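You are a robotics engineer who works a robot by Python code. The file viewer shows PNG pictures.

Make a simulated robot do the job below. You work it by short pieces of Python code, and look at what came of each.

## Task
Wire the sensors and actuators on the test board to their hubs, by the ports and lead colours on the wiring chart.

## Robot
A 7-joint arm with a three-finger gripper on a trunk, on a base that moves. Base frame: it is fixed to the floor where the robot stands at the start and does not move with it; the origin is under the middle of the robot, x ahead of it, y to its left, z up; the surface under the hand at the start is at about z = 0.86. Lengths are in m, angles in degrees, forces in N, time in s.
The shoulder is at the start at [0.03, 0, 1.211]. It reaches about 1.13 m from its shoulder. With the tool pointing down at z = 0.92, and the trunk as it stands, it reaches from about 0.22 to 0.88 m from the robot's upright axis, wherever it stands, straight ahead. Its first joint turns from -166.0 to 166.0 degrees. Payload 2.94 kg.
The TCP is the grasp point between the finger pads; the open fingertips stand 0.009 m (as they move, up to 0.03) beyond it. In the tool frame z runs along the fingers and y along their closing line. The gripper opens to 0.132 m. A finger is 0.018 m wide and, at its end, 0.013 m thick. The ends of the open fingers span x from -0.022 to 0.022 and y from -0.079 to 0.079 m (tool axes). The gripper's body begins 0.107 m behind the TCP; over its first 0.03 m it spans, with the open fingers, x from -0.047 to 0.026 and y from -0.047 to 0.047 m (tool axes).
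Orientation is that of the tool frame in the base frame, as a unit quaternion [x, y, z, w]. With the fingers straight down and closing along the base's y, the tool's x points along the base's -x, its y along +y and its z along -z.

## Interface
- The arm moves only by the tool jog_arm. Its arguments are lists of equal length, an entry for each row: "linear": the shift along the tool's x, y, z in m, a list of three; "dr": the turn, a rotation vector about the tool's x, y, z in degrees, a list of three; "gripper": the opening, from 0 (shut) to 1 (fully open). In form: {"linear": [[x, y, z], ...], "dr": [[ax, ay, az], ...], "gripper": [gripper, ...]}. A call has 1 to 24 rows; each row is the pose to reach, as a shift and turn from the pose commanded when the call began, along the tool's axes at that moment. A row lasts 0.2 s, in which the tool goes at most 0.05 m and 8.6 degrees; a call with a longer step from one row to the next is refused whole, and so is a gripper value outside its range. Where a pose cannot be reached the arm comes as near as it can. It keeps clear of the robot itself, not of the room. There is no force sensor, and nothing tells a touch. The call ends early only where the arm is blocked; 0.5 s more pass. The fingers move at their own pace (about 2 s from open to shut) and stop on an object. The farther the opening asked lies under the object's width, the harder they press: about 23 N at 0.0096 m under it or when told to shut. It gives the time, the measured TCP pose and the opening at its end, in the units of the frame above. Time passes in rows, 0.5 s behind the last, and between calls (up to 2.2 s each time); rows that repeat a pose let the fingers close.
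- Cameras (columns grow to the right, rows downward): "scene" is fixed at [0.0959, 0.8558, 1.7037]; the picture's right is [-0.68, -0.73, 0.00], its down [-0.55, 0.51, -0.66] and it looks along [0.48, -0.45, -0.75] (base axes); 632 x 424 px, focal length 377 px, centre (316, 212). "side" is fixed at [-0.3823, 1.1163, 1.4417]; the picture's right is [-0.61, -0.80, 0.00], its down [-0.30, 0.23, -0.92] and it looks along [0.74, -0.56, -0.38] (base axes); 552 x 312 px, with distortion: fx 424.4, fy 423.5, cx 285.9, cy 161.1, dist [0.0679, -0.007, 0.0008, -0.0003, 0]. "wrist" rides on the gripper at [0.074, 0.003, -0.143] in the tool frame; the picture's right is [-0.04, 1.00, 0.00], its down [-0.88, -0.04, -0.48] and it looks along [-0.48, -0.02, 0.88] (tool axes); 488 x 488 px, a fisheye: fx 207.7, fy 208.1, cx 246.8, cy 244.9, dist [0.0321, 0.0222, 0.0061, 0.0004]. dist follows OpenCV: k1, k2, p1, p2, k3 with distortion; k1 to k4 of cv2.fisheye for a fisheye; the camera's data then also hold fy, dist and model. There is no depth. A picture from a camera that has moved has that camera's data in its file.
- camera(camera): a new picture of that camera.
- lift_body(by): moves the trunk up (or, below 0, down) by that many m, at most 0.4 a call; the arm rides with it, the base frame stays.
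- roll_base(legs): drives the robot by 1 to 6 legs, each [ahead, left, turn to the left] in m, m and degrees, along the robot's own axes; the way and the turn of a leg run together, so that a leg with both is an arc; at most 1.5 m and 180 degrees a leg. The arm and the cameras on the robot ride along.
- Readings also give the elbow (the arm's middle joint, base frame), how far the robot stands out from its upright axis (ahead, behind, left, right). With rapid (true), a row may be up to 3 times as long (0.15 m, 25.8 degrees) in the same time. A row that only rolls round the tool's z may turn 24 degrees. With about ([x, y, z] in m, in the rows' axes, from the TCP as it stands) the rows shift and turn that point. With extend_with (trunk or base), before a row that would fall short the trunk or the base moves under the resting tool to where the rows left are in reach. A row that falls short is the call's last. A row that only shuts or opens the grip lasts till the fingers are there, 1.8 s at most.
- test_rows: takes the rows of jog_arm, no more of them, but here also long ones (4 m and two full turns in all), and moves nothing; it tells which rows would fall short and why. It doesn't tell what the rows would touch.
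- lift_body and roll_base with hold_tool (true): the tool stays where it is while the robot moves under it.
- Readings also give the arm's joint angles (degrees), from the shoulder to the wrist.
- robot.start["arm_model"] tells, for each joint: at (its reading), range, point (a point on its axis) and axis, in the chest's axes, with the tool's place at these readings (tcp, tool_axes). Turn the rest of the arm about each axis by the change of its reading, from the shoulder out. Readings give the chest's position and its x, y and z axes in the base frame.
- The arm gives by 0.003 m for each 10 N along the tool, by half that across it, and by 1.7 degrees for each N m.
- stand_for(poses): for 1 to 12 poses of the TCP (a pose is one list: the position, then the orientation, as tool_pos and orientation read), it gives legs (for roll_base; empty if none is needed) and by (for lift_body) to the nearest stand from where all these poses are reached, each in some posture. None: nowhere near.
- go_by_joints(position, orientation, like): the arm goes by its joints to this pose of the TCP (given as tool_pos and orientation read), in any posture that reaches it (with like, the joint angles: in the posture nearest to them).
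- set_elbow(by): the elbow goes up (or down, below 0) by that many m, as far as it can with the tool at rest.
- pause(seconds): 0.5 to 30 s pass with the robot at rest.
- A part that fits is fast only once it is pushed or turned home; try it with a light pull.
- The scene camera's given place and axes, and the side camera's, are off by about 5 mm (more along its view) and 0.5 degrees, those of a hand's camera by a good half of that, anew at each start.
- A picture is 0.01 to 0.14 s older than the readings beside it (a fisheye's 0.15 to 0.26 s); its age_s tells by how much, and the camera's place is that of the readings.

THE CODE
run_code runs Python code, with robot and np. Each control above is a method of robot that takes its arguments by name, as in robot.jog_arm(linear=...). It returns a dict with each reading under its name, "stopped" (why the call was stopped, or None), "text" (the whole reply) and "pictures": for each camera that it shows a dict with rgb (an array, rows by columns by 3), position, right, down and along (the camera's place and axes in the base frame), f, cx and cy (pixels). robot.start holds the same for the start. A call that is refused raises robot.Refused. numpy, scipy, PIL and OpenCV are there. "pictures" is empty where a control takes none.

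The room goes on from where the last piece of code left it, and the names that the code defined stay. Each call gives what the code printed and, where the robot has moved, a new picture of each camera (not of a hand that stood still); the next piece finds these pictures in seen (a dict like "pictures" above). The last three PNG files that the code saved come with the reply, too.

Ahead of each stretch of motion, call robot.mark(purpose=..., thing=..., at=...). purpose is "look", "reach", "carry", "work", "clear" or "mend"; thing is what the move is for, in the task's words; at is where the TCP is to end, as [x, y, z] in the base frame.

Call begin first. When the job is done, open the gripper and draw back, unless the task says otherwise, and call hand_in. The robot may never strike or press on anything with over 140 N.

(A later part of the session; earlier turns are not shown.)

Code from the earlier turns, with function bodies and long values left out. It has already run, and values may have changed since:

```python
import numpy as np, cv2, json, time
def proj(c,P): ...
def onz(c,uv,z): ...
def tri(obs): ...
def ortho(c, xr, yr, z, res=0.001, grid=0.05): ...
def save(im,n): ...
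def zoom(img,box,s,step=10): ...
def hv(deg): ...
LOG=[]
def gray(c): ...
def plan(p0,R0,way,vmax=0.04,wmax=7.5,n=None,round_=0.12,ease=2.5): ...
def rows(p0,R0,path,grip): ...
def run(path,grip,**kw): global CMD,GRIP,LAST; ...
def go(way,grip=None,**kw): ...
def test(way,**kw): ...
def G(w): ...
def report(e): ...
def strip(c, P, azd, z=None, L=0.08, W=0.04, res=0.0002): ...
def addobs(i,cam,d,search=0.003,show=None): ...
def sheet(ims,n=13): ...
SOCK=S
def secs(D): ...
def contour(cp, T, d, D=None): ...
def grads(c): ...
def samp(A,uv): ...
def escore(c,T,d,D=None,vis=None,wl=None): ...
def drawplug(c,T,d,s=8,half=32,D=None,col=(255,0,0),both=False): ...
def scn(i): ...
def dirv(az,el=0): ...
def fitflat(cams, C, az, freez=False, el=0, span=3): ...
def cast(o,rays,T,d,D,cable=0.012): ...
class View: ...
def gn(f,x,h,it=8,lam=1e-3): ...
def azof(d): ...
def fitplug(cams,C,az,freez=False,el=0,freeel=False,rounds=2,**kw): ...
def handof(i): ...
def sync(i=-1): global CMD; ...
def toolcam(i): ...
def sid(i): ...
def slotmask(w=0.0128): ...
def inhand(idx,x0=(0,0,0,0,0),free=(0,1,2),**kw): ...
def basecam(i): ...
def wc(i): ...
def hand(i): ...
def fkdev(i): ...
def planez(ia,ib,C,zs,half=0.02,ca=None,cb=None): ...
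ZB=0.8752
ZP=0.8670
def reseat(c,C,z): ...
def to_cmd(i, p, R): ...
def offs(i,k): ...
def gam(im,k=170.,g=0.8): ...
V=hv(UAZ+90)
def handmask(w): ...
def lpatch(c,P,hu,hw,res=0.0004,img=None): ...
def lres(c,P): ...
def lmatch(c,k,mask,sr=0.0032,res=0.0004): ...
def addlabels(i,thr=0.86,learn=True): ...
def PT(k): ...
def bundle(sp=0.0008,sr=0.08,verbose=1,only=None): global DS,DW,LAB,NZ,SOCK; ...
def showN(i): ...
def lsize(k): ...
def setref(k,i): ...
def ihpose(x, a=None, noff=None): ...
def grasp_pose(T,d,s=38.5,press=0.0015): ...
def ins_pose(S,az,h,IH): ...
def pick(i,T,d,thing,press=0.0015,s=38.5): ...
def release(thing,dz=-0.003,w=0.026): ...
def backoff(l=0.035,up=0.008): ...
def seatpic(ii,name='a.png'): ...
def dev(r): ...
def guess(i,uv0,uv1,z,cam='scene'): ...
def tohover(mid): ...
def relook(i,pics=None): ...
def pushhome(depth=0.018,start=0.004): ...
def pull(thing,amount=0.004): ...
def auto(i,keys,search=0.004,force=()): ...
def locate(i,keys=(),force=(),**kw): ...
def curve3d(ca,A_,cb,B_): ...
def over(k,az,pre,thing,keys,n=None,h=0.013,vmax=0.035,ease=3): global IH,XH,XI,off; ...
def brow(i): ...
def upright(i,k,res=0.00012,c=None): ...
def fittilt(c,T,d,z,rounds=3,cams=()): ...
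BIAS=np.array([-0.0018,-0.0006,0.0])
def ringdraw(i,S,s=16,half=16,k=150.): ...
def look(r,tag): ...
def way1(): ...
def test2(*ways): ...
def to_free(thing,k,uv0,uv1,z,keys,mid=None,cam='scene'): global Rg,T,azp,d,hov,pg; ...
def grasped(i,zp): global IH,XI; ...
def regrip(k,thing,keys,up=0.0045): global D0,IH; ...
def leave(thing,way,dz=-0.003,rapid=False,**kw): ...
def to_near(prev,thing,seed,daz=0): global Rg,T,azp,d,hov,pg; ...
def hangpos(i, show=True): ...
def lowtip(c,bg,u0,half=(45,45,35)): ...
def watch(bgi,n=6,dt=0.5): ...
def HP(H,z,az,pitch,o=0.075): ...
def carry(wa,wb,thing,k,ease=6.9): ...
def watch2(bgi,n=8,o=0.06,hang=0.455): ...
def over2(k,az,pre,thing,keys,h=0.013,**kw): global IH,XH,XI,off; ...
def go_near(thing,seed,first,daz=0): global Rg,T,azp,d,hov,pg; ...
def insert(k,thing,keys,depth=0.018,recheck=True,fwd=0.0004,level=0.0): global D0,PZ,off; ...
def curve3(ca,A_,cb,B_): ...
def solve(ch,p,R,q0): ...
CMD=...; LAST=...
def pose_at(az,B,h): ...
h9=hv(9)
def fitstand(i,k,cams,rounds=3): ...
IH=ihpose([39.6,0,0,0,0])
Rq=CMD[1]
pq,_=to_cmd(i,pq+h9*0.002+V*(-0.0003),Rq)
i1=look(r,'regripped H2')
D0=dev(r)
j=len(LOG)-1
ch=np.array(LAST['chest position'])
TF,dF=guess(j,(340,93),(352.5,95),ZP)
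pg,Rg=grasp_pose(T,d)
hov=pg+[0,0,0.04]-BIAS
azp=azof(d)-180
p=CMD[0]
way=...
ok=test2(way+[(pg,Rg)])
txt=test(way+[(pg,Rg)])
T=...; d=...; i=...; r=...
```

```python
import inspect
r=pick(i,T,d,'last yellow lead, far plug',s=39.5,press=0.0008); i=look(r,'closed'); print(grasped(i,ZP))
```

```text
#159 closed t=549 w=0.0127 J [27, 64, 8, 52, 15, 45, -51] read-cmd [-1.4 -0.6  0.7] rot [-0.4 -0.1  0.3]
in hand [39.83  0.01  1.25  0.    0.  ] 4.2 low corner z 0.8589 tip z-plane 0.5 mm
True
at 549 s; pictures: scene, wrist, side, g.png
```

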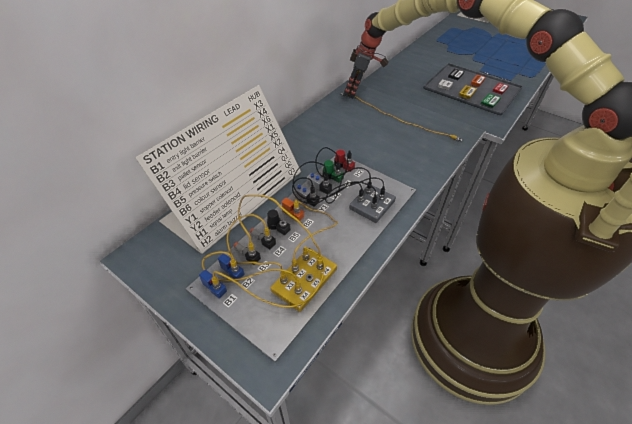

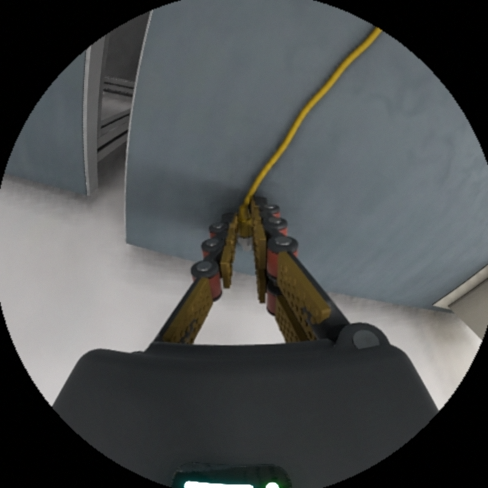

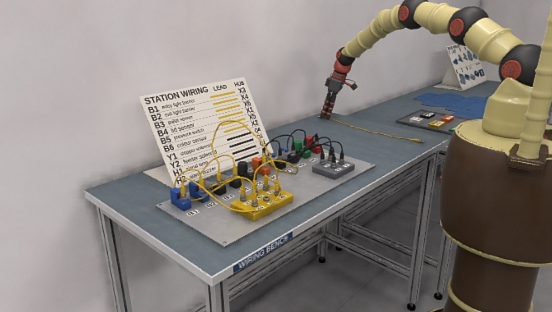

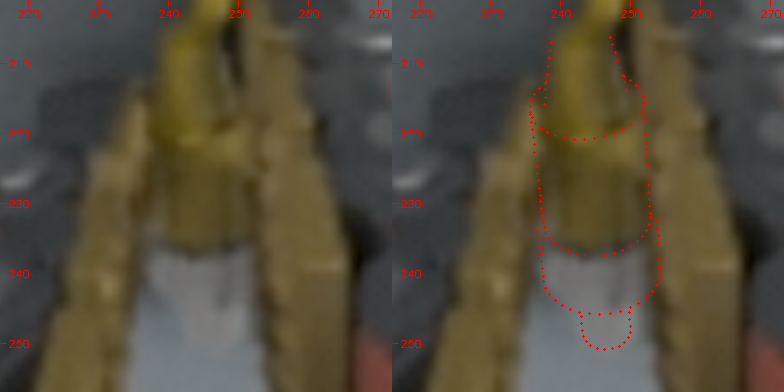

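```python
for j in range(100,160):
    e=LOG[j]; p,R=e['cmd']
    h=R[:,0]+R[:,2]
    print(j,e['tag'],'t=%.0f'%e['r']['clock'],p.round(3),'az %.0f'%azof(h),'pitch %.0f'%np.degrees(np.arctan2(-R[2,2],R[:2,2]@hv(azof(h))[:2])),np.round(e['r']['joint angles']).astype(int).tolist())
print({k:np.round(v,4).tolist() for k,v in SOCK.items()})
```

```text
100 entry B3 t=367 [0.615 0.6   0.939] az -28 pitch 16 [-52, 62, 26, 52, -73, 83, -39]
101 home B3 t=369 [0.615 0.6   0.925] az -28 pitch 16 [-52, 64, 25, 51, -73, 84, -39]
102 above free t=375 [0.479 0.653 0.965] az -9 pitch 106 [-37, 44, 20, 65, 17, 59, -124]
103 closed t=378 [0.456 0.659 0.9  ] az -13 pitch 106 [-39, 47, 23, 65, 19, 52, -122]
104 before X6 t=382 [0.54  0.495 1.1  ] az 10 pitch 16 [-53, 6, 51, 100, -110, 65, -22]
105 over X6 t=384 [0.462 0.482 0.955] az 10 pitch 16 [-63, 21, 60, 92, -106, 72, -7]
106 low X6 t=385 [0.462 0.482 0.946] az 10 pitch 16 [-63, 23, 60, 91, -106, 72, -6]
107 entry X6 t=386 [0.462 0.482 0.937] az 10 pitch 16 [-63, 24, 60, 90, -106, 72, -5]
108 home X6 t=388 [0.462 0.482 0.924] az 10 pitch 16 [-63, 26, 60, 88, -106, 73, -5]
109 hover near t=400 [ 0.559 -0.194  0.932] az 16 pitch 106 [43, 13, 47, 89, -14, 45, 152]
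110 closed t=402 [ 0.555 -0.194  0.893] az 18 pitch 106 [43, 16, 49, 87, -16, 41, 152]
111 lifted t=407 [ 0.711 -0.063  1.5  ] az 145 pitch 98 [28, 6, 11, 62, -4, 93, 27]
112 hanging t=416 [0.349 0.695 1.385] az -12 pitch 40 [-71, 28, 12, 57, -48, 95, -77]
113 over B2 t=424 [0.601 0.65  0.957] az 0 pitch 16 [-53, 46, 38, 64, -96, 67, -34]
114 low B2 t=425 [0.602 0.65  0.95 ] az 2 pitch 16 [-54, 47, 38, 63, -96, 68, -35]
115 entry B2 t=427 [0.602 0.65  0.941] az 2 pitch 16 [-54, 49, 38, 62, -96, 68, -35]
116 home B2 t=428 [0.602 0.65  0.928] az 2 pitch 16 [-54, 50, 38, 61, -96, 69, -35]
117 above free t=434 [0.47 0.66 1.  ] az 20 pitch 104 [-40, 47, 12, 65, 10, 67, -145]
118 hover free t=436 [0.471 0.647 0.943] az 40 pitch 106 [-41, 52, 13, 62, 6, 68, -162]
119 round plug t=438 [0.473 0.644 0.901] az 39 pitch 106 [-41, 56, 14, 60, 6, 66, -162]
120 round plug t=439 [0.47  0.649 0.903] az 39 pitch 106 [-41, 56, 14, 60, 6, 66, -162]
121 drawn clear t=442 [0.455 0.666 0.906] az 4 pitch 106 [-40, 52, 16, 64, 16, 58, -134]
122 hover free t=443 [0.455 0.666 0.928] az 4 pitch 106 [-40, 50, 16, 65, 15, 59, -133]
123 hover free t=445 [0.434 0.643 0.922] az 7 pitch 106 [-41, 46, 18, 70, 15, 56, -136]
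124 hover free again t=445 [0.434 0.643 0.922] az 7 pitch 106 [-41, 46, 18, 70, 15, 56, -136]
125 hover free again t=445 [0.434 0.643 0.922] az 7 pitch 106 [-41, 46, 18, 70, 15, 56, -136]
126 closed t=449 [0.455 0.641 0.901] az 13 pitch 106 [-40, 50, 18, 66, 14, 58, -142]
127 over X4 t=453 [0.447 0.569 0.953] az 10 pitch 16 [-66, 26, 58, 79, -99, 70, -17]
128 low X4 t=454 [0.448 0.568 0.944] az 10 pitch 16 [-66, 27, 58, 78, -99, 70, -17]
129 entry X4 t=456 [0.448 0.568 0.935] az 10 pitch 16 [-66, 28, 58, 78, -100, 71, -16]
130 home X4 t=457 [0.448 0.568 0.922] az 10 pitch 16 [-66, 31, 58, 76, -100, 72, -16]
131 before roll t=463 [0.53 0.17 1.15] az -165 pitch 95 [-1, -23, 40, 110, 0, 48, 6]
132 after roll t=465 [0.545 0.003 1.149] az -165 pitch 95 [-1, -22, 40, 110, 0, 48, 6]
133 hover near t=471 [ 0.557 -0.233  0.932] az 9 pitch 106 [30, 4, 56, 92, -8, 44, 166]
134 closed t=473 [ 0.558 -0.228  0.894] az 8 pitch 106 [30, 7, 58, 89, -7, 41, 168]
135 lifted t=478 [ 0.857 -0.148  1.5  ] az 140 pitch 96 [19, 37, 0, 28, -4, 110, 39]
136 hanging t=487 [0.399 0.434 1.395] az -25 pitch 44 [-66, 18, 16, 64, -43, 98, -69]
137 over Q3 t=497 [0.506 0.228 0.953] az 2 pitch 16 [-58, 18, 64, 95, -103, 74, -3]
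138 low Q3 t=499 [0.507 0.228 0.945] az 2 pitch 16 [-58, 19, 64, 94, -104, 74, -3]
139 entry Q3 t=500 [0.507 0.228 0.936] az 2 pitch 16 [-58, 21, 64, 93, -104, 74, -2]
140 home Q3 t=501 [0.507 0.228 0.923] az 2 pitch 16 [-58, 23, 65, 91, -104, 75, -1]
141 above free t=508 [0.492 0.373 0.96 ] az -147 pitch 106 [-41, 13, 45, 87, -21, 22, 47]
142 closed t=510 [0.493 0.375 0.9  ] az -152 pitch 106 [-42, 17, 50, 82, -27, 19, 58]
143 turned t=515 [0.478 0.372 0.902] az -32 pitch 106 [-32, 22, 50, 70, 24, 41, -115]
144 hover free t=517 [0.486 0.392 0.935] az -85 pitch 106 [-35, 16, 48, 81, 25, 24, -63]
145 hover free t=517 [0.486 0.392 0.935] az -85 pitch 106 [-35, 16, 48, 81, 25, 24, -63]
146 closed t=520 [0.484 0.394 0.9  ] az -89 pitch 106 [-36, 19, 49, 80, 27, 21, -60]
147 before H2 t=524 [0.682 0.122 1.07 ] az 8 pitch 16 [-21, -10, 68, 105, -143, 60, -10]
148 over H2 t=527 [0.69  0.136 0.954] az 9 pitch 16 [-22, 6, 75, 91, -146, 68, -5]
149 low H2 t=528 [0.69  0.137 0.946] az 9 pitch 16 [-22, 8, 75, 89, -146, 68, -4]
150 entry H2 t=529 [0.69  0.136 0.937] az 9 pitch 16 [-22, 9, 76, 88, -146, 69, -4]
151 home H2 t=531 [0.69  0.136 0.924] az 9 pitch 16 [-22, 11, 76, 87, -146, 70, -4]
152 pressed H2 t=534 [0.69  0.136 0.927] az 9 pitch 16 [-22, 11, 76, 87, -146, 70, -3]
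153 pulled H2 t=535 [0.69  0.136 0.938] az 9 pitch 16 [-22, 9, 76, 89, -147, 69, -4]
154 open H2 t=536 [0.69  0.136 0.938] az 9 pitch 16 [-21, 9, 76, 89, -147, 69, -4]
155 backed H2 t=537 [0.68  0.134 0.938] az 9 pitch 16 [-22, 8, 76, 90, -146, 69, -3]
156 regripped H2 t=539 [0.691 0.136 0.933] az 9 pitch 16 [-21, 10, 76, 88, -147, 69, -4]
157 pressed H2 t=540 [0.691 0.136 0.924] az 9 pitch 16 [-22, 11, 76, 86, -146, 70, -4]
158 hover far t=547 [ 1.028 -0.191  0.932] az -150 pitch 106 [26, 61, 7, 54, 14, 46, -45]
159 closed t=549 [ 1.026 -0.192  0.893] az -146 pitch 106 [27, 64, 8, 52, 15, 45, -51]
{'B1': [0.6151, 0.71, 0.9026], 'B2': [0.6255, 0.649, 0.9026], 'B3': [0.636, 0.588, 0.9026], 'B4': [0.6466, 0.5271, 0.9026], 'B5': [0.6572, 0.4659, 0.9026], 'B6': [0.6678, 0.4049, 0.9026], 'Y1': [0.6806, 0.3311, 0.9026], 'Y2': [0.6919, 0.267, 0.9026], 'H1': [0.7029, 0.2031, 0.9026], 'H2': [0.7138, 0.1393, 0.9026], 'X1': [0.516, 0.5804, 0.9004], 'X2': [0.5234, 0.5372, 0.9004], 'X3': [0.5308, 0.494, 0.9004], 'X4': [0.4707, 0.5727, 0.9004], 'X5': [0.4781, 0.5293, 0.9004], 'X6': [0.4856, 0.4861, 0.9004], 'Q1': [0.5757, 0.2357, 0.9004], 'Q2': [0.5832, 0.1925, 0.9004], 'Q3': [0.5303, 0.2279, 0.9004], 'Q4': [0.5379, 0.1845, 0.9004]}
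at 549 s; pictures: none, as the robot has not moved
```

```python
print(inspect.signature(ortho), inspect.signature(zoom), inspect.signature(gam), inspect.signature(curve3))
c=scn(159); s_=sid(159)
save(zoom(gam(c['rgb']),(170,130,430,370),4),'a.png')
save(zoom(gam(s_['rgb']),(140,110,390,260),4),'b.png')
save(zoom(gam(c['rgb']),(330,60,520,170),5),'c.png')
```

```text
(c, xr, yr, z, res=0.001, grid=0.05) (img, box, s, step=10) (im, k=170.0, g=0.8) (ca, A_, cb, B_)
at 549 s; pictures: a.png, b.png, c.png
```

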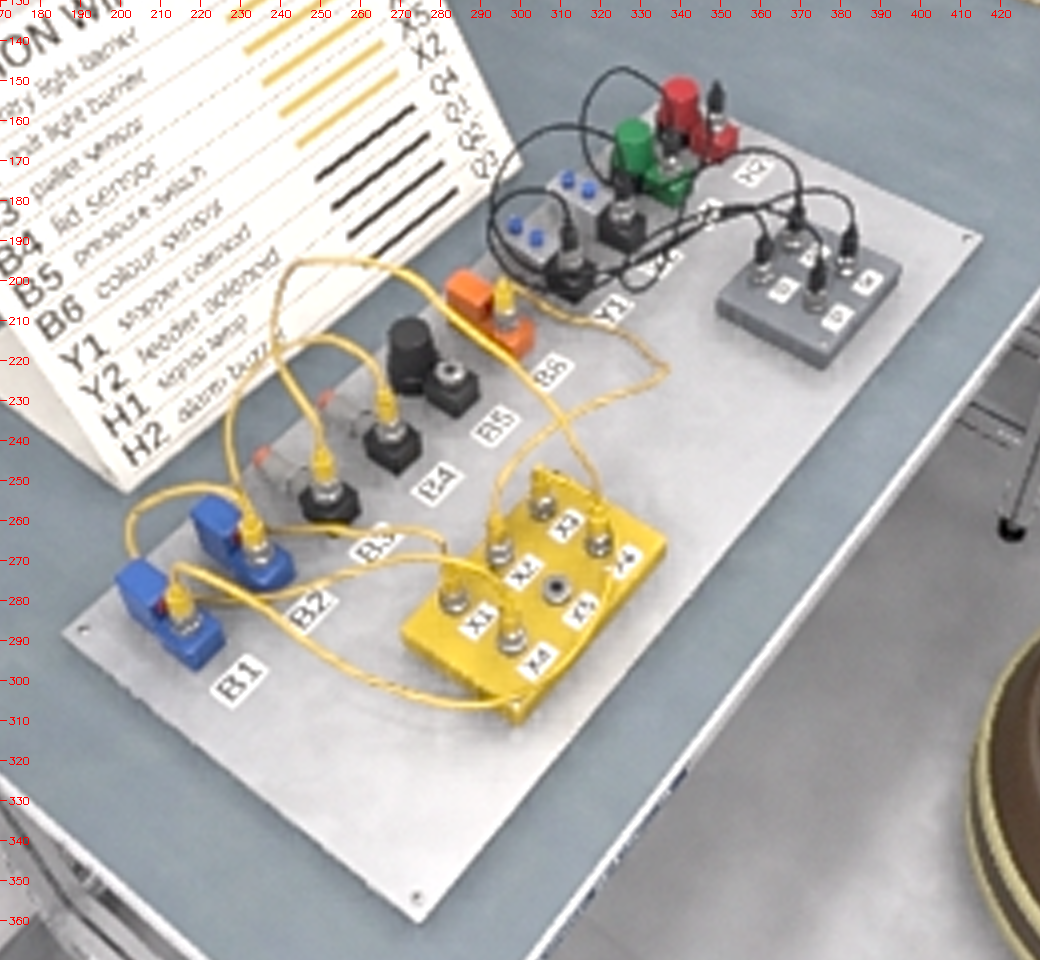

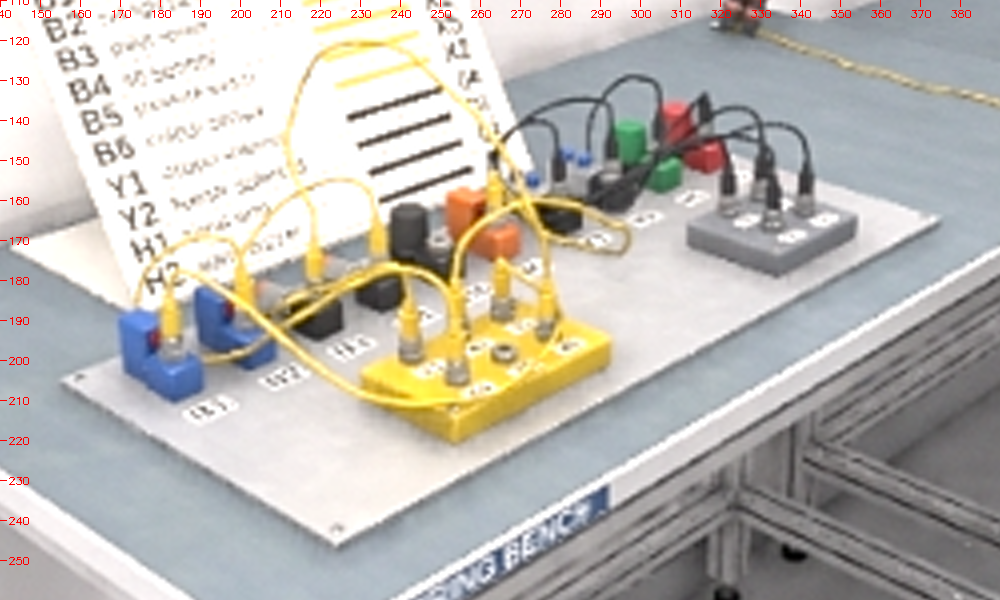

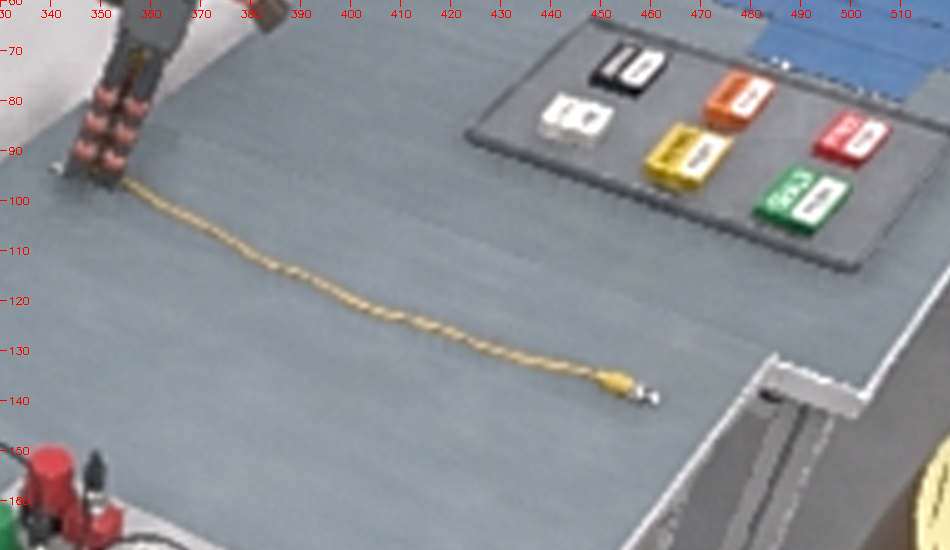

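```python
wa=[(np.array([1.015,-0.192,0.96]),-146,106),(np.array([0.87,-0.195,1.23]),-120,98),(np.array([0.69,-0.185,1.40]),-85,85),(np.array([0.61,-0.14,1.50]),-65,75)]
wb=[(np.array([0.44,0.08,1.51]),-40,58),(np.array([0.40,0.29,1.49]),-28,48),(np.array([0.42,0.385,1.41]),-25,44)]
ok=test2(wa,wb)
pa=plan(*CMD,wa,n=24,ease=2.5,tail=0,vmax=0.045,wmax=8.2); print(len(pa),max(np.linalg.norm(a[0]-b[0]) for a,b in zip(pa[1:],pa[:-1])))
if ok:
    robot.mark(purpose='carry',thing='last yellow lead to B5',at=wb[-1][0].tolist())
    r=go(wa,0.0,n=24,ease=2.5,tail=0,vmax=0.045,wmax=8.2); i=look(r,'lifted')
    if r['width']>0.011 and not r.get('bad'):
        r=run(plan(*CMD,wb,n=24,vmax=0.045,wmax=8.2,ease=6.9,tail=0),0.0,rapid=True); i=look(r,'hanging'); hangpos(i)
```

```text
ik worst 0.0000 min [ -63.  -13.   -3.   51.  -43.   46. -107.] max [ 27.  65.   8. 100.  14. 101. -50.] step [16.  8.  2.  6.  5.  7.  8.]
24 0.034980102508798405
#160 lifted t=555 w=0.0127 J [12, -4, -1, 88, -14, 92, -108] read-cmd [-4.2 -1.2 -0.5] rot [0.1 0.  0.1]
#161 hanging t=561 w=0.0127 J [-63, 16, 6, 77, -43, 96, -70] read-cmd [-4.2 -1.7 -0.5] rot [-0.   0.1 -0.2]
expected tip [0.488  0.3533 0.95  ]
at 561 s; pictures: scene, wrist, side, h.png
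```

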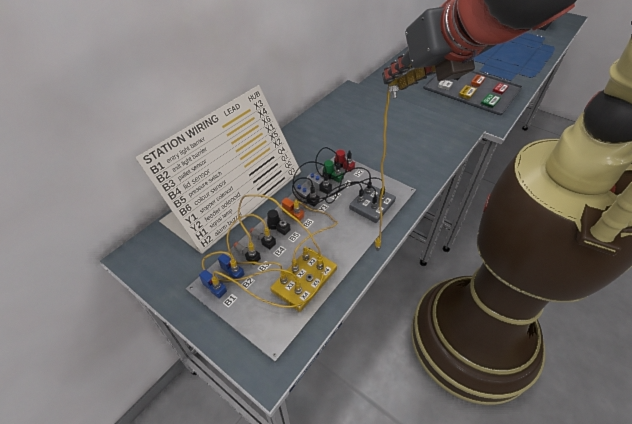

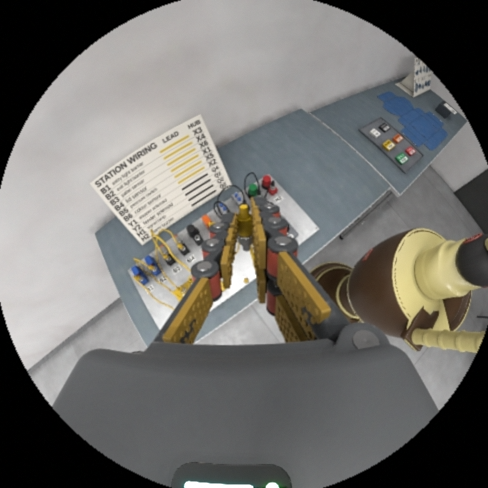

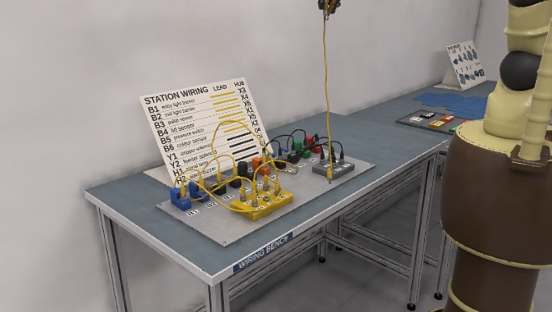

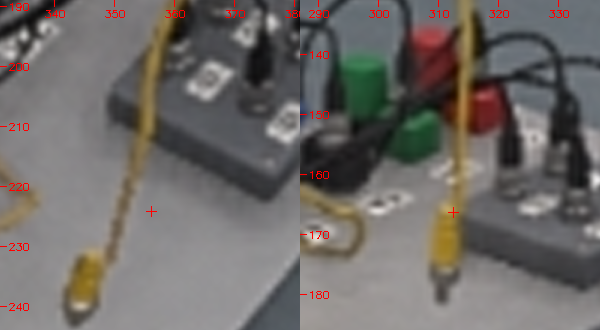

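```python
o_=watch2(159,n=10,o=0.02,hang=0.495)
c=robot.camera(camera='scene')['pictures']['scene']; save(zoom(gam(c['rgb']),(365,50,435,120),10),'a.png')
c=robot.camera(camera='wrist')['pictures']['wrist']; save(zoom(gam(c['rgb']),(205,180,285,300),8),'b.png')
```

```text
None [350.5 246. ] [312.8 182. ] [0.4609 0.3871 0.9169] [0.4663 0.3946 0.915 ]
None [367.1 249. ] [330.1 183. ] [0.4217 0.3612 0.92  ] [0.4305 0.3703 0.915 ]
None [381.5 249. ] [332.4 182. ] [0.3982 0.3562 0.9338] [0.4053 0.3434 0.915 ]
None [374.1 243. ] [318.5 179. ] [0.4248 0.371  0.941 ] [0.431  0.3426 0.915 ]
None [354.9 241. ] [303.8 178. ] [0.4636 0.3957 0.9356] [0.4696 0.3744 0.915 ]
None [345.7 243. ] [305.1 180. ] [0.4766 0.3964 0.9212] [0.4816 0.3968 0.915 ]
None [356.1 248. ] [317.8 183. ] [0.4463 0.3812 0.9174] [0.4521 0.3888 0.915 ]
None [374.7 249. ] [331.7 183. ] [0.4105 0.3561 0.9242] [0.4172 0.3561 0.915 ]
None [380.2 247. ] [328.8 181. ] [0.4052 0.3588 0.9361] [0.4118 0.341  0.915 ]
None [368.4 243. ] [311.4 178. ] [0.4331 0.3874 0.9463] [0.4412 0.3535 0.915 ]
mid [0.4435 0.3689 0.915 ] amp [0.0382 0.0279 0.    ]
at 566 s; pictures: a.png, b.png
```

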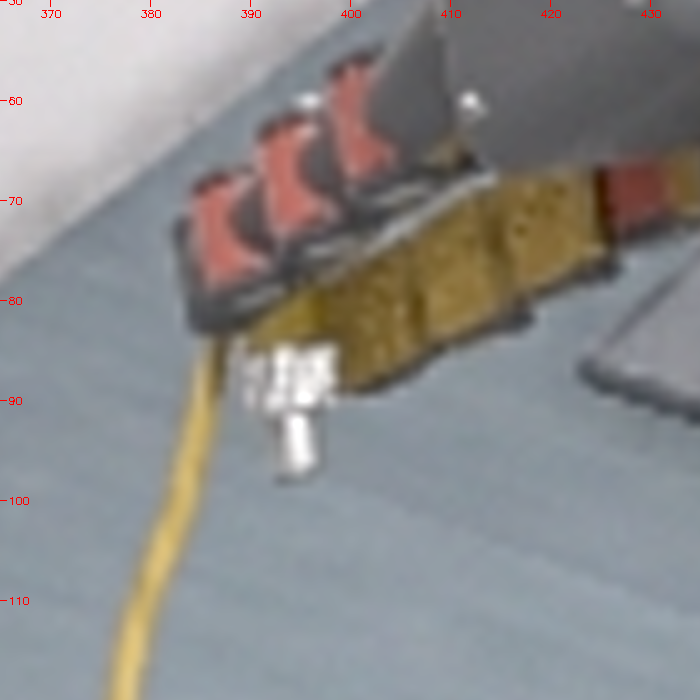

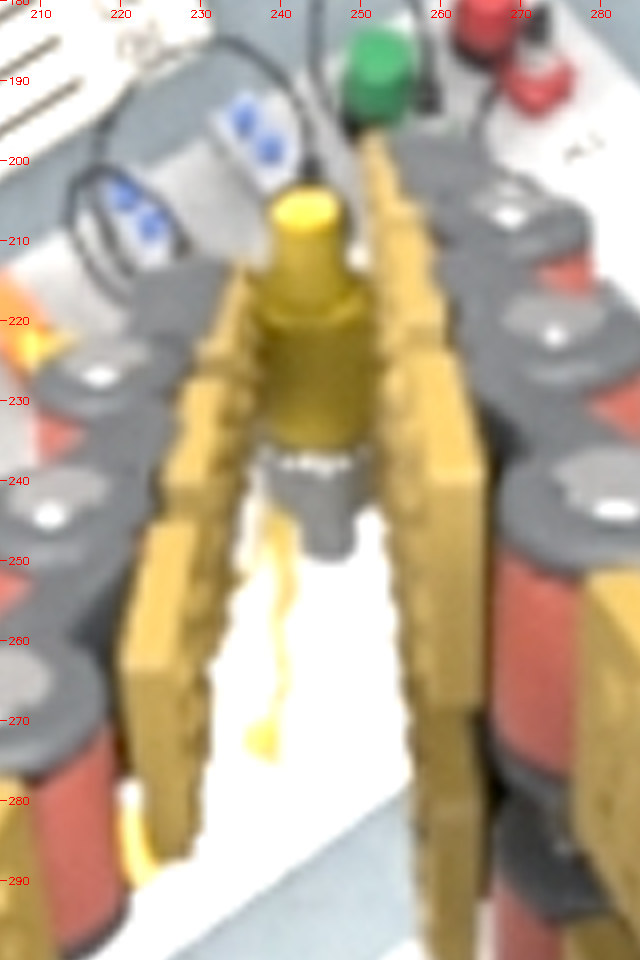

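```python
c=scn(159)
save(ortho(c,(0.36,0.76),(0.15,0.62),0.8685,res=0.0005),'a.png')
import io,contextlib
for k in range(3):
    f=io.StringIO()
    with contextlib.redirect_stdout(f): o_=watch2(159,n=12,o=0.02,hang=0.492)
    print(f.getvalue().splitlines()[-1])
```

```text
mid [0.4444 0.3694 0.918 ] amp [0.0251 0.026  0.    ]
mid [0.4452 0.3695 0.918 ] amp [0.0198 0.0223 0.    ]
mid [0.4448 0.372  0.918 ] amp [0.016  0.0182 0.    ]
at 577 s; pictures: a.png
```

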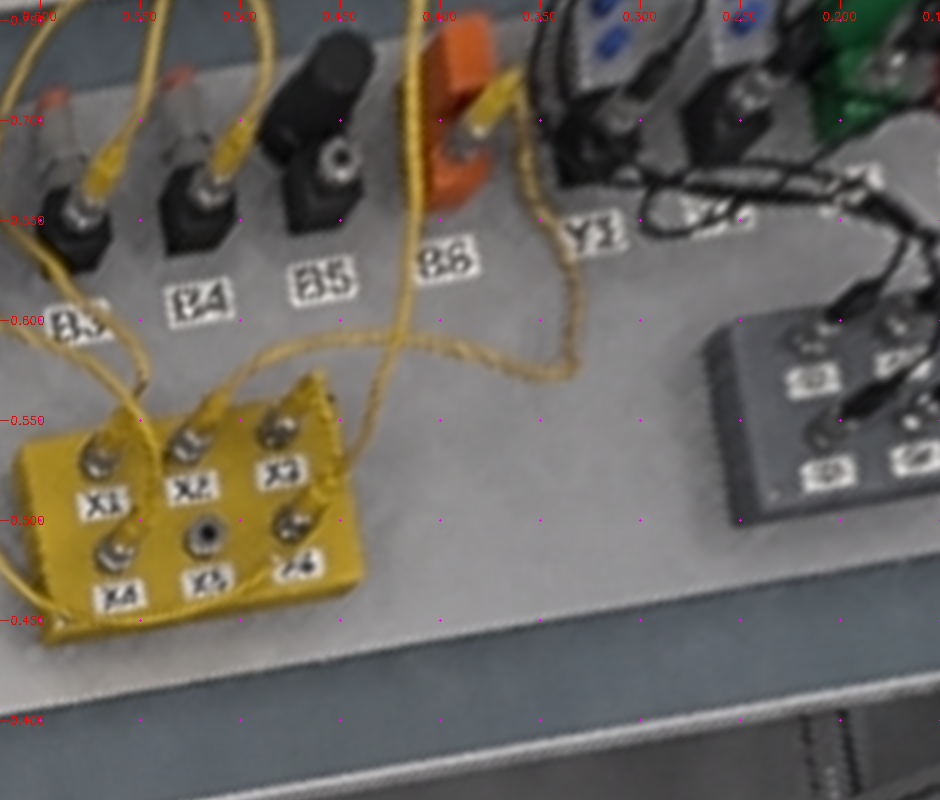

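```python
keysB=['B4','B3','B6','X5']
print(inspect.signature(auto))
pre=lambda ph,Rh:[(np.array([0.447,0.342,1.365]),-24,44),(np.array([0.54,0.333,1.325]),-18,44),(np.array([0.605,0.333,1.26]),-8,42),(np.array([0.63,0.36,1.15]),6,32),(ph+[0,-0.04,0.085],18,18),(ph+[0,-0.004,0.025],Rh)]
i=over2('B5',20,pre,'last yellow lead',['X5'],n=24,vmax=0.04,ease=2.5)
```

```text
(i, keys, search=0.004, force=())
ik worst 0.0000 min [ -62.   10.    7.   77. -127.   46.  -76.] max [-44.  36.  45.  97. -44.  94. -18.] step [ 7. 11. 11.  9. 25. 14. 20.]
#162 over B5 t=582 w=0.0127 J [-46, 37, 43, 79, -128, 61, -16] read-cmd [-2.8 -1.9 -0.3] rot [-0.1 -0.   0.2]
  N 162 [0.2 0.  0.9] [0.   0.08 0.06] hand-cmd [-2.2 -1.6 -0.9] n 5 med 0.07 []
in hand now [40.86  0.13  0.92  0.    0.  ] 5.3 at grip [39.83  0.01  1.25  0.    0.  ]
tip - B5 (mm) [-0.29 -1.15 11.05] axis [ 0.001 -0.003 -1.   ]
at 583 s; pictures: scene, wrist, side, a.png
```

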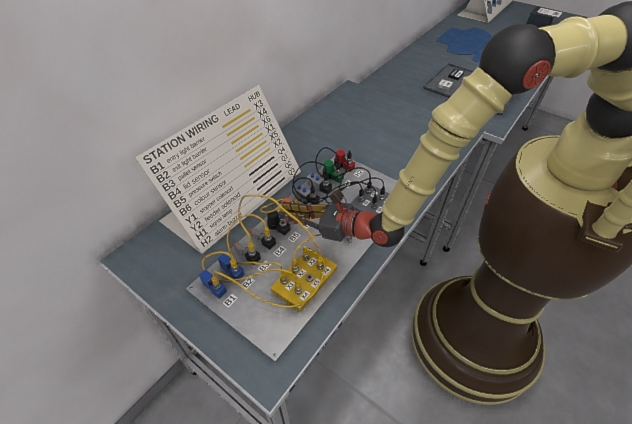

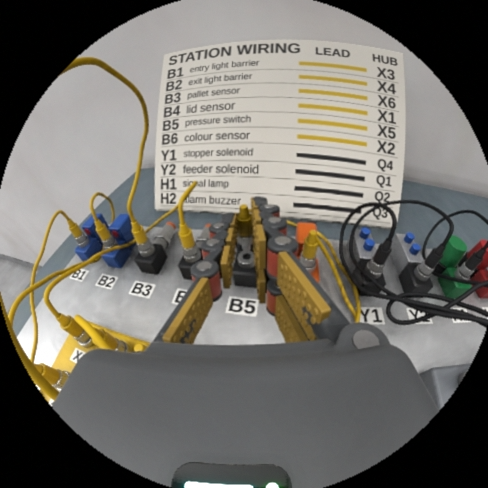

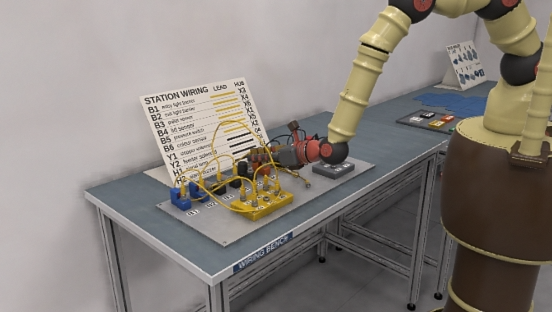

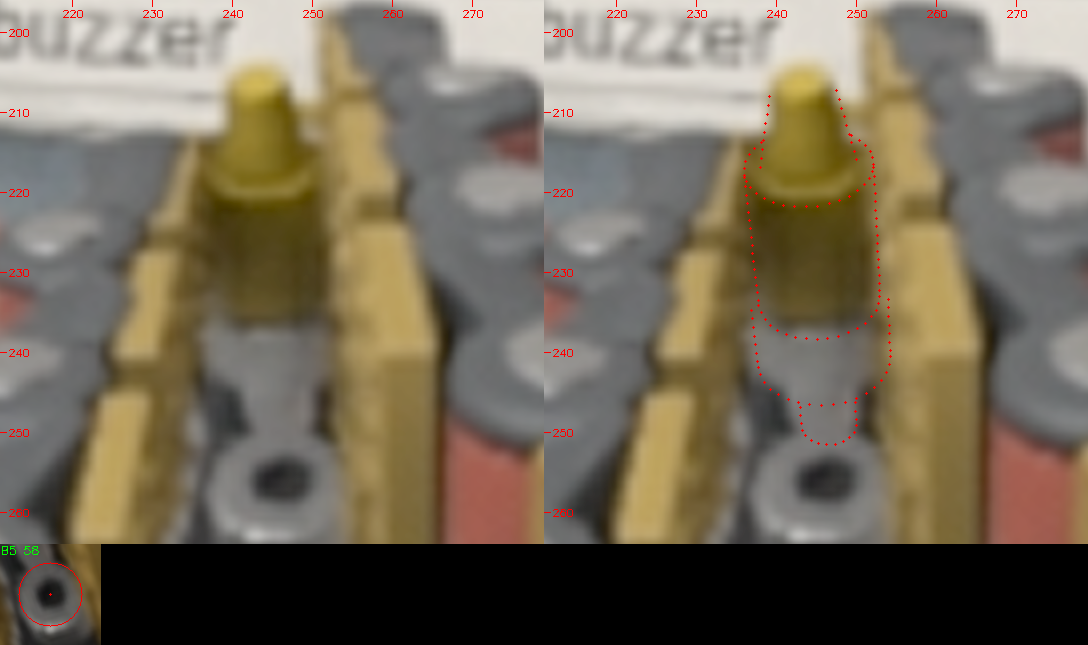

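```python
IH=ihpose([40.0,0.08,1.05,0,0]); off=offs(i,'B5')
save(zoom(gam(wc(i)['rgb']),(190,180,390,330),5),'b.png')
ok=insert('B5','last yellow lead',['X5','B5'][:1]); print(ok)
```

```text
tip - B5 (mm) [-0.28 -1.17 11.91] axis [ 0.002 -0.005 -1.   ]
#163 low B5 t=583 w=0.0127 J [-46, 38, 43, 78, -128, 61, -16] read-cmd [-1.5 -1.4 -0. ] rot [ 0.  -0.   0.1]
tip - B5 (mm) [ 0.5  -0.46  5.1 ] axis [ 0.001 -0.006 -1.   ]
#164 entry B5 t=585 w=0.0127 J [-46, 40, 43, 77, -128, 61, -15] read-cmd [-2.  -2.6  0.9] rot [-0.   0.2  0.1]
tip - B5 (mm) [ 0.49  0.26 -2.81] axis [ 0.006 -0.004 -1.   ]
entry lag [-0.44  0.45  0.18] slip px -0.2
push lag [3.21 6.75 0.8 ]
#165 home B5 t=586 w=0.0127 J [-47, 41, 43, 76, -128, 62, -15] read-cmd [-2.2 -1.3  6.2] rot [-0.4  1.   0.1]
  N 165 [-0.1  0.7  0.5] [ 0.04 -0.01  0.06] hand-cmd [-2.4 -1.3  5.3] n 5 med 0.04 []
tip - B5 (mm) [  0.72   0.7  -11.91] axis [ 0.018 -0.002 -1.   ]
slip px -0.1
True
at 586 s; pictures: scene, wrist, side, b.png, a.png
```

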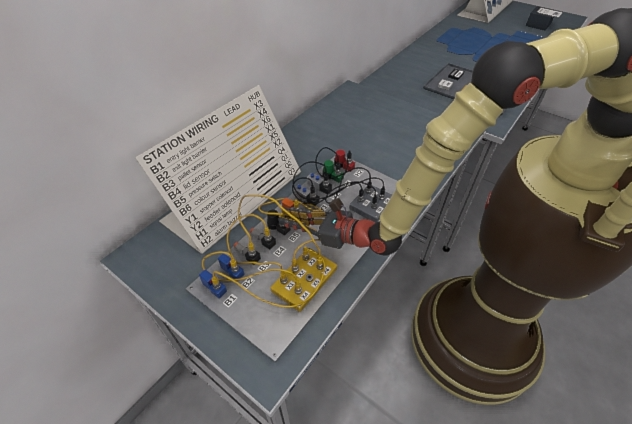

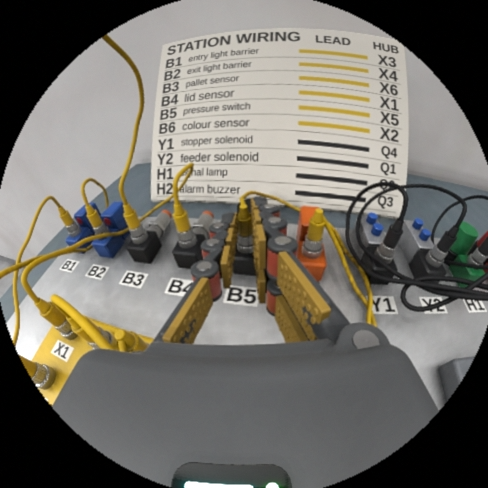

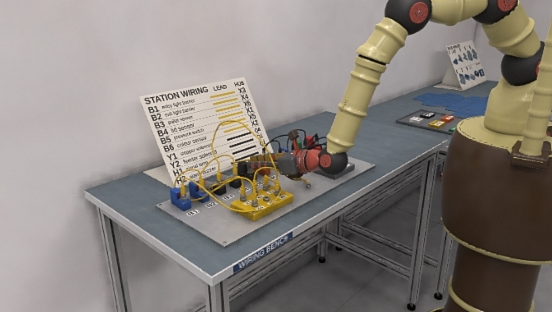

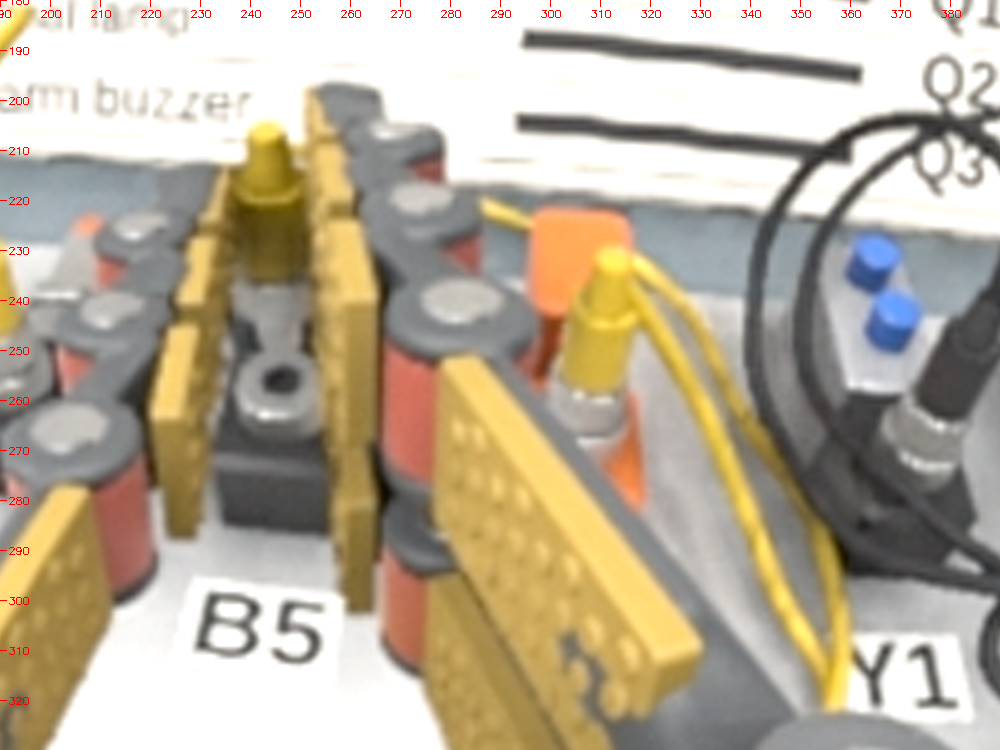

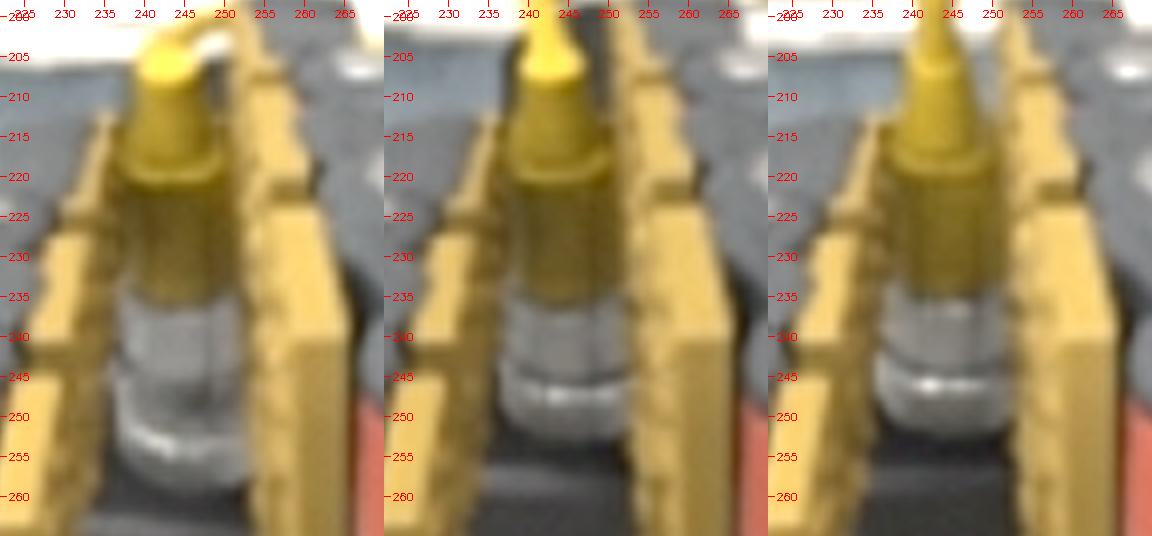

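```python
a=zoom(gam(sid(162)['rgb']),(270,150,340,205),10); b=zoom(gam(sid(165)['rgb']),(270,150,340,205),10)
save(np.hstack([a,b]),'a.png')
a=zoom(gam(scn(162)['rgb']),(265,180,405,270),5); b=zoom(gam(scn(165)['rgb']),(265,180,405,270),5)
save(np.hstack([a,b]),'b.png')
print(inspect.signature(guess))
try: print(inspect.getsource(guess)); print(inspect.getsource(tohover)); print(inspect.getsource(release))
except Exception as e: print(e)
```

```text
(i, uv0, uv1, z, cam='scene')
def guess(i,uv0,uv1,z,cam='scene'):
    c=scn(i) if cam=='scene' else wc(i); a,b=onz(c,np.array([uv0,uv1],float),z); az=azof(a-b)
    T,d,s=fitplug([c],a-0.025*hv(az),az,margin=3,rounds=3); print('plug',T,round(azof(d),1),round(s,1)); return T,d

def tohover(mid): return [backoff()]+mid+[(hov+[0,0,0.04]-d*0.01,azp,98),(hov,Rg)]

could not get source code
at 586 s; pictures: a.png, b.png
```

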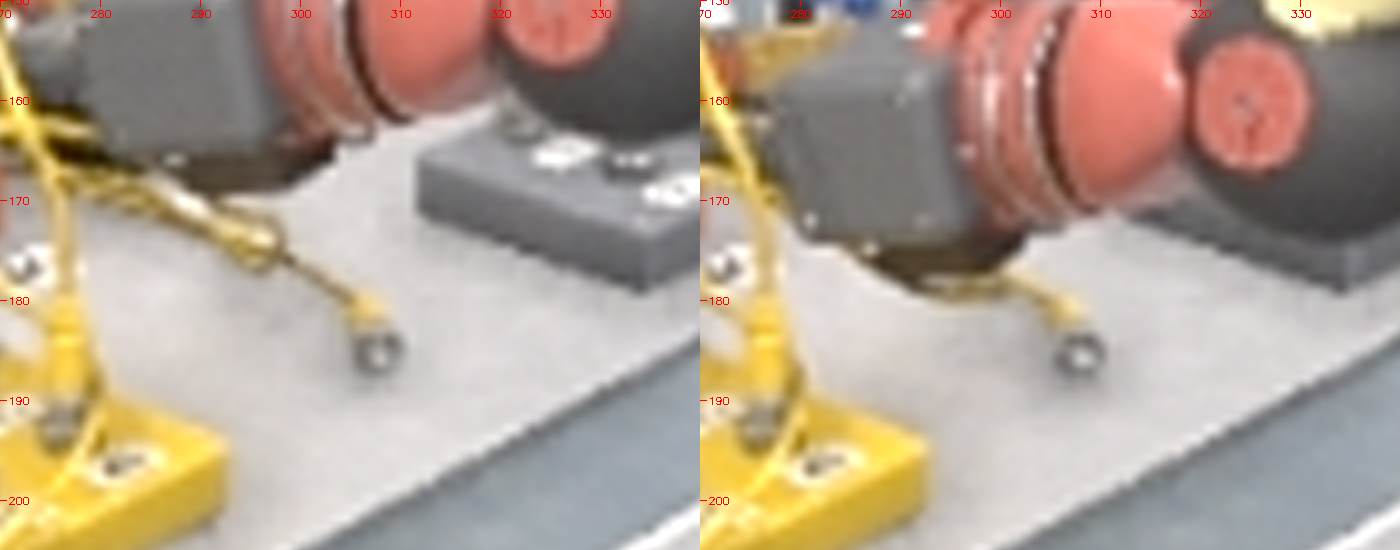

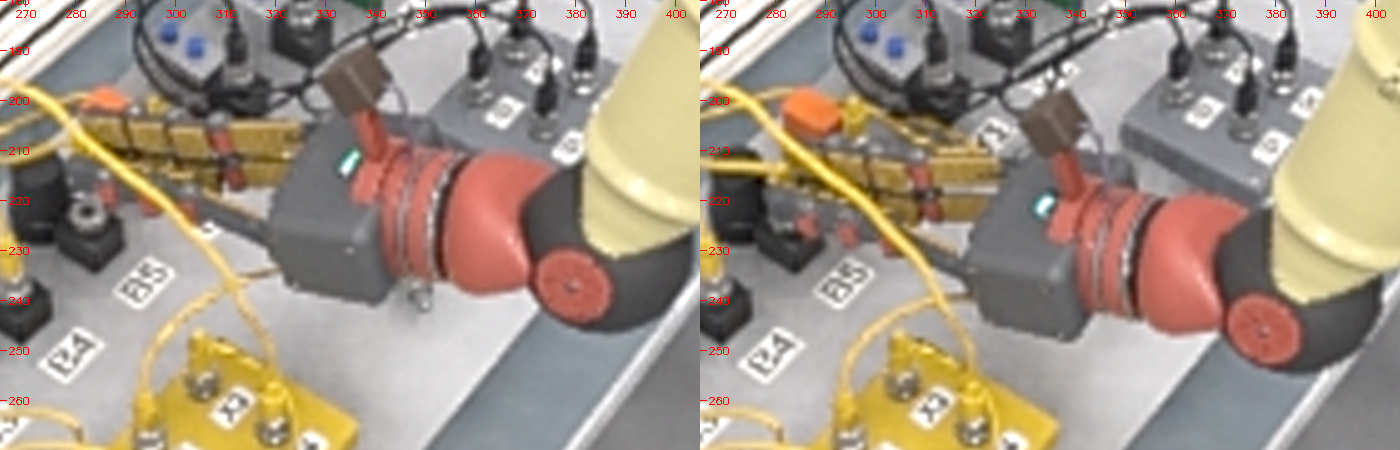

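```python
c=scn(162); s_=sid(162)
print(tri([(c,np.array([349.8,241.])),(s_,np.array([308.,186.]))]))
print('scene tip',onz(c,np.array([349.8,241.]),ZB),'side tip',onz(s_,np.array([308.2,186.2]),ZB),'side boot',onz(s_,np.array([306.0,179.5]),ZB),onz(s_,np.array([306.0,179.5]),ZB+0.004))
print('side cable',onz(s_,np.array([[299,176.],[290,171.],[280,167.]]),0.875))
# reference: side camera residual at known sockets
for k in ('X5','Q3','X6'): print(k,proj(s_,SOCK[k]).round(1))
save(zoom(gam(s_['rgb']),(295,170,320,195),24),'a.png'); save(zoom(gam(c['rgb']),(337,228,362,253),24),'b.png')
```

```text
(array([0.4912, 0.3677, 0.8887]), [array([ 0.21, -0.05]), array([-0.19,  0.04])])
scene tip [0.498  0.3601 0.8752] side tip [0.5109 0.3492 0.8752] side boot [0.5527 0.3232 0.8752] [0.5461 0.3288 0.8792]
side cable [[0.5875 0.3236 0.875 ]
 [0.637  0.322  0.875 ]
 [0.6843 0.3282 0.875 ]]
X5 [265.9 199.3]
Q3 [333.2 167.3]
X6 [277. 194.]
at 586 s; pictures: a.png, b.png
```

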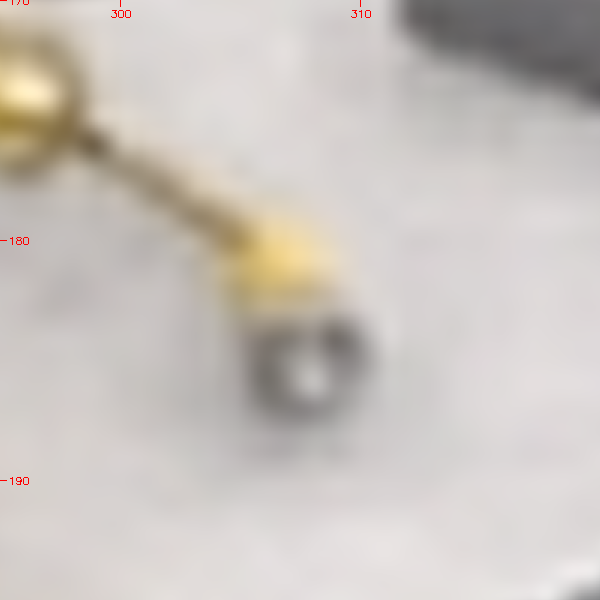

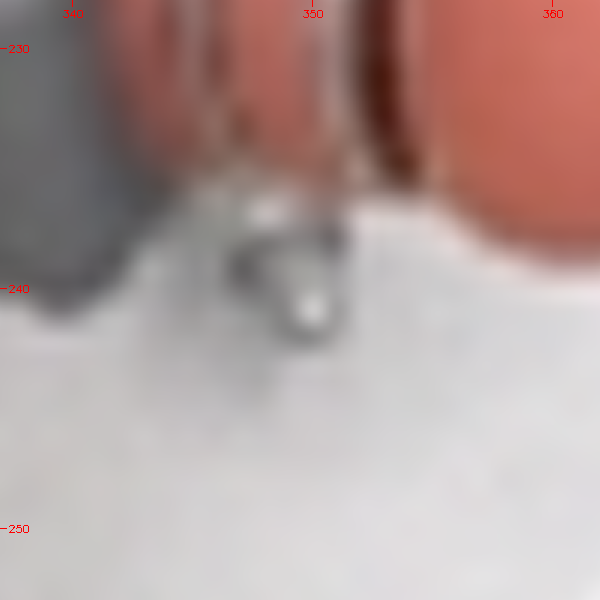

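```python
T=np.array([0.499,0.359,ZB]); d=hv(148)
pg,Rg=grasp_pose(T,d); hov=pg+[0,0,0.065]-BIAS; azp=-32
way=[backoff(),(np.array([0.58,0.42,1.02]),8,42),(hov+[0.008,0.005,0.055],-24,94),(hov,Rg)]
print(pg,hov,len(plan(*CMD,way,vmax=0.04,wmax=8.0,ease=2.0,tail=2)))
if test2(way):
    held=pull('last yellow lead in B5'); print('holds',held)
    if held:
        r=leave('last yellow lead in B5, then over its free plug',way,vmax=0.04,wmax=8.0,ease=2.0,tail=2)
        i=look(r,'above free'); locate(i,['X5'])
        T,d,s=fitplug([wc(i)],T-0.025*d,azof(d),margin=5,rounds=5); print(T,round(azof(d),1),round(s,1))
        a,b,s2=fittilt(wc(i),T,d,ZB); print('tilt %.1f'%np.degrees(np.arcsin(b[2])),round(s2,1))
        save(drawplug(wc(i),T,d,8,28,both=True),'a.png')
```

```text
[0.5319 0.3384 0.9   ] [0.5337 0.339  0.965 ] 17
ik worst 0.0000 min [ -49.   28.   14.   76. -128.   33. -120.] max [-26.  42.  43.  94.  23.  61. -15.] step [ 5.  8.  8.  8. 25. 12. 19.]
pull lag [-4.11 -4.5  -0.39] hand rose -0.5 mm of 10.7
holds True
#166 above free t=592 w=0.0277 J [-26, 34, 15, 94, 23, 42, -120] read-cmd [-2.5 -0.8 -0.2] rot [0.2 0.1 0.1]
  N 166 [0.5 0.3 0.6] [ 0.02 -0.06  0.  ] hand-cmd [-3.4 -1.  -0.4] n 5 med 0.05 []
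[0.4935 0.3615 0.8752] 151.7 5.4
tilt -2.8 5.3
at 592 s; pictures: scene, wrist, side, a.png
```

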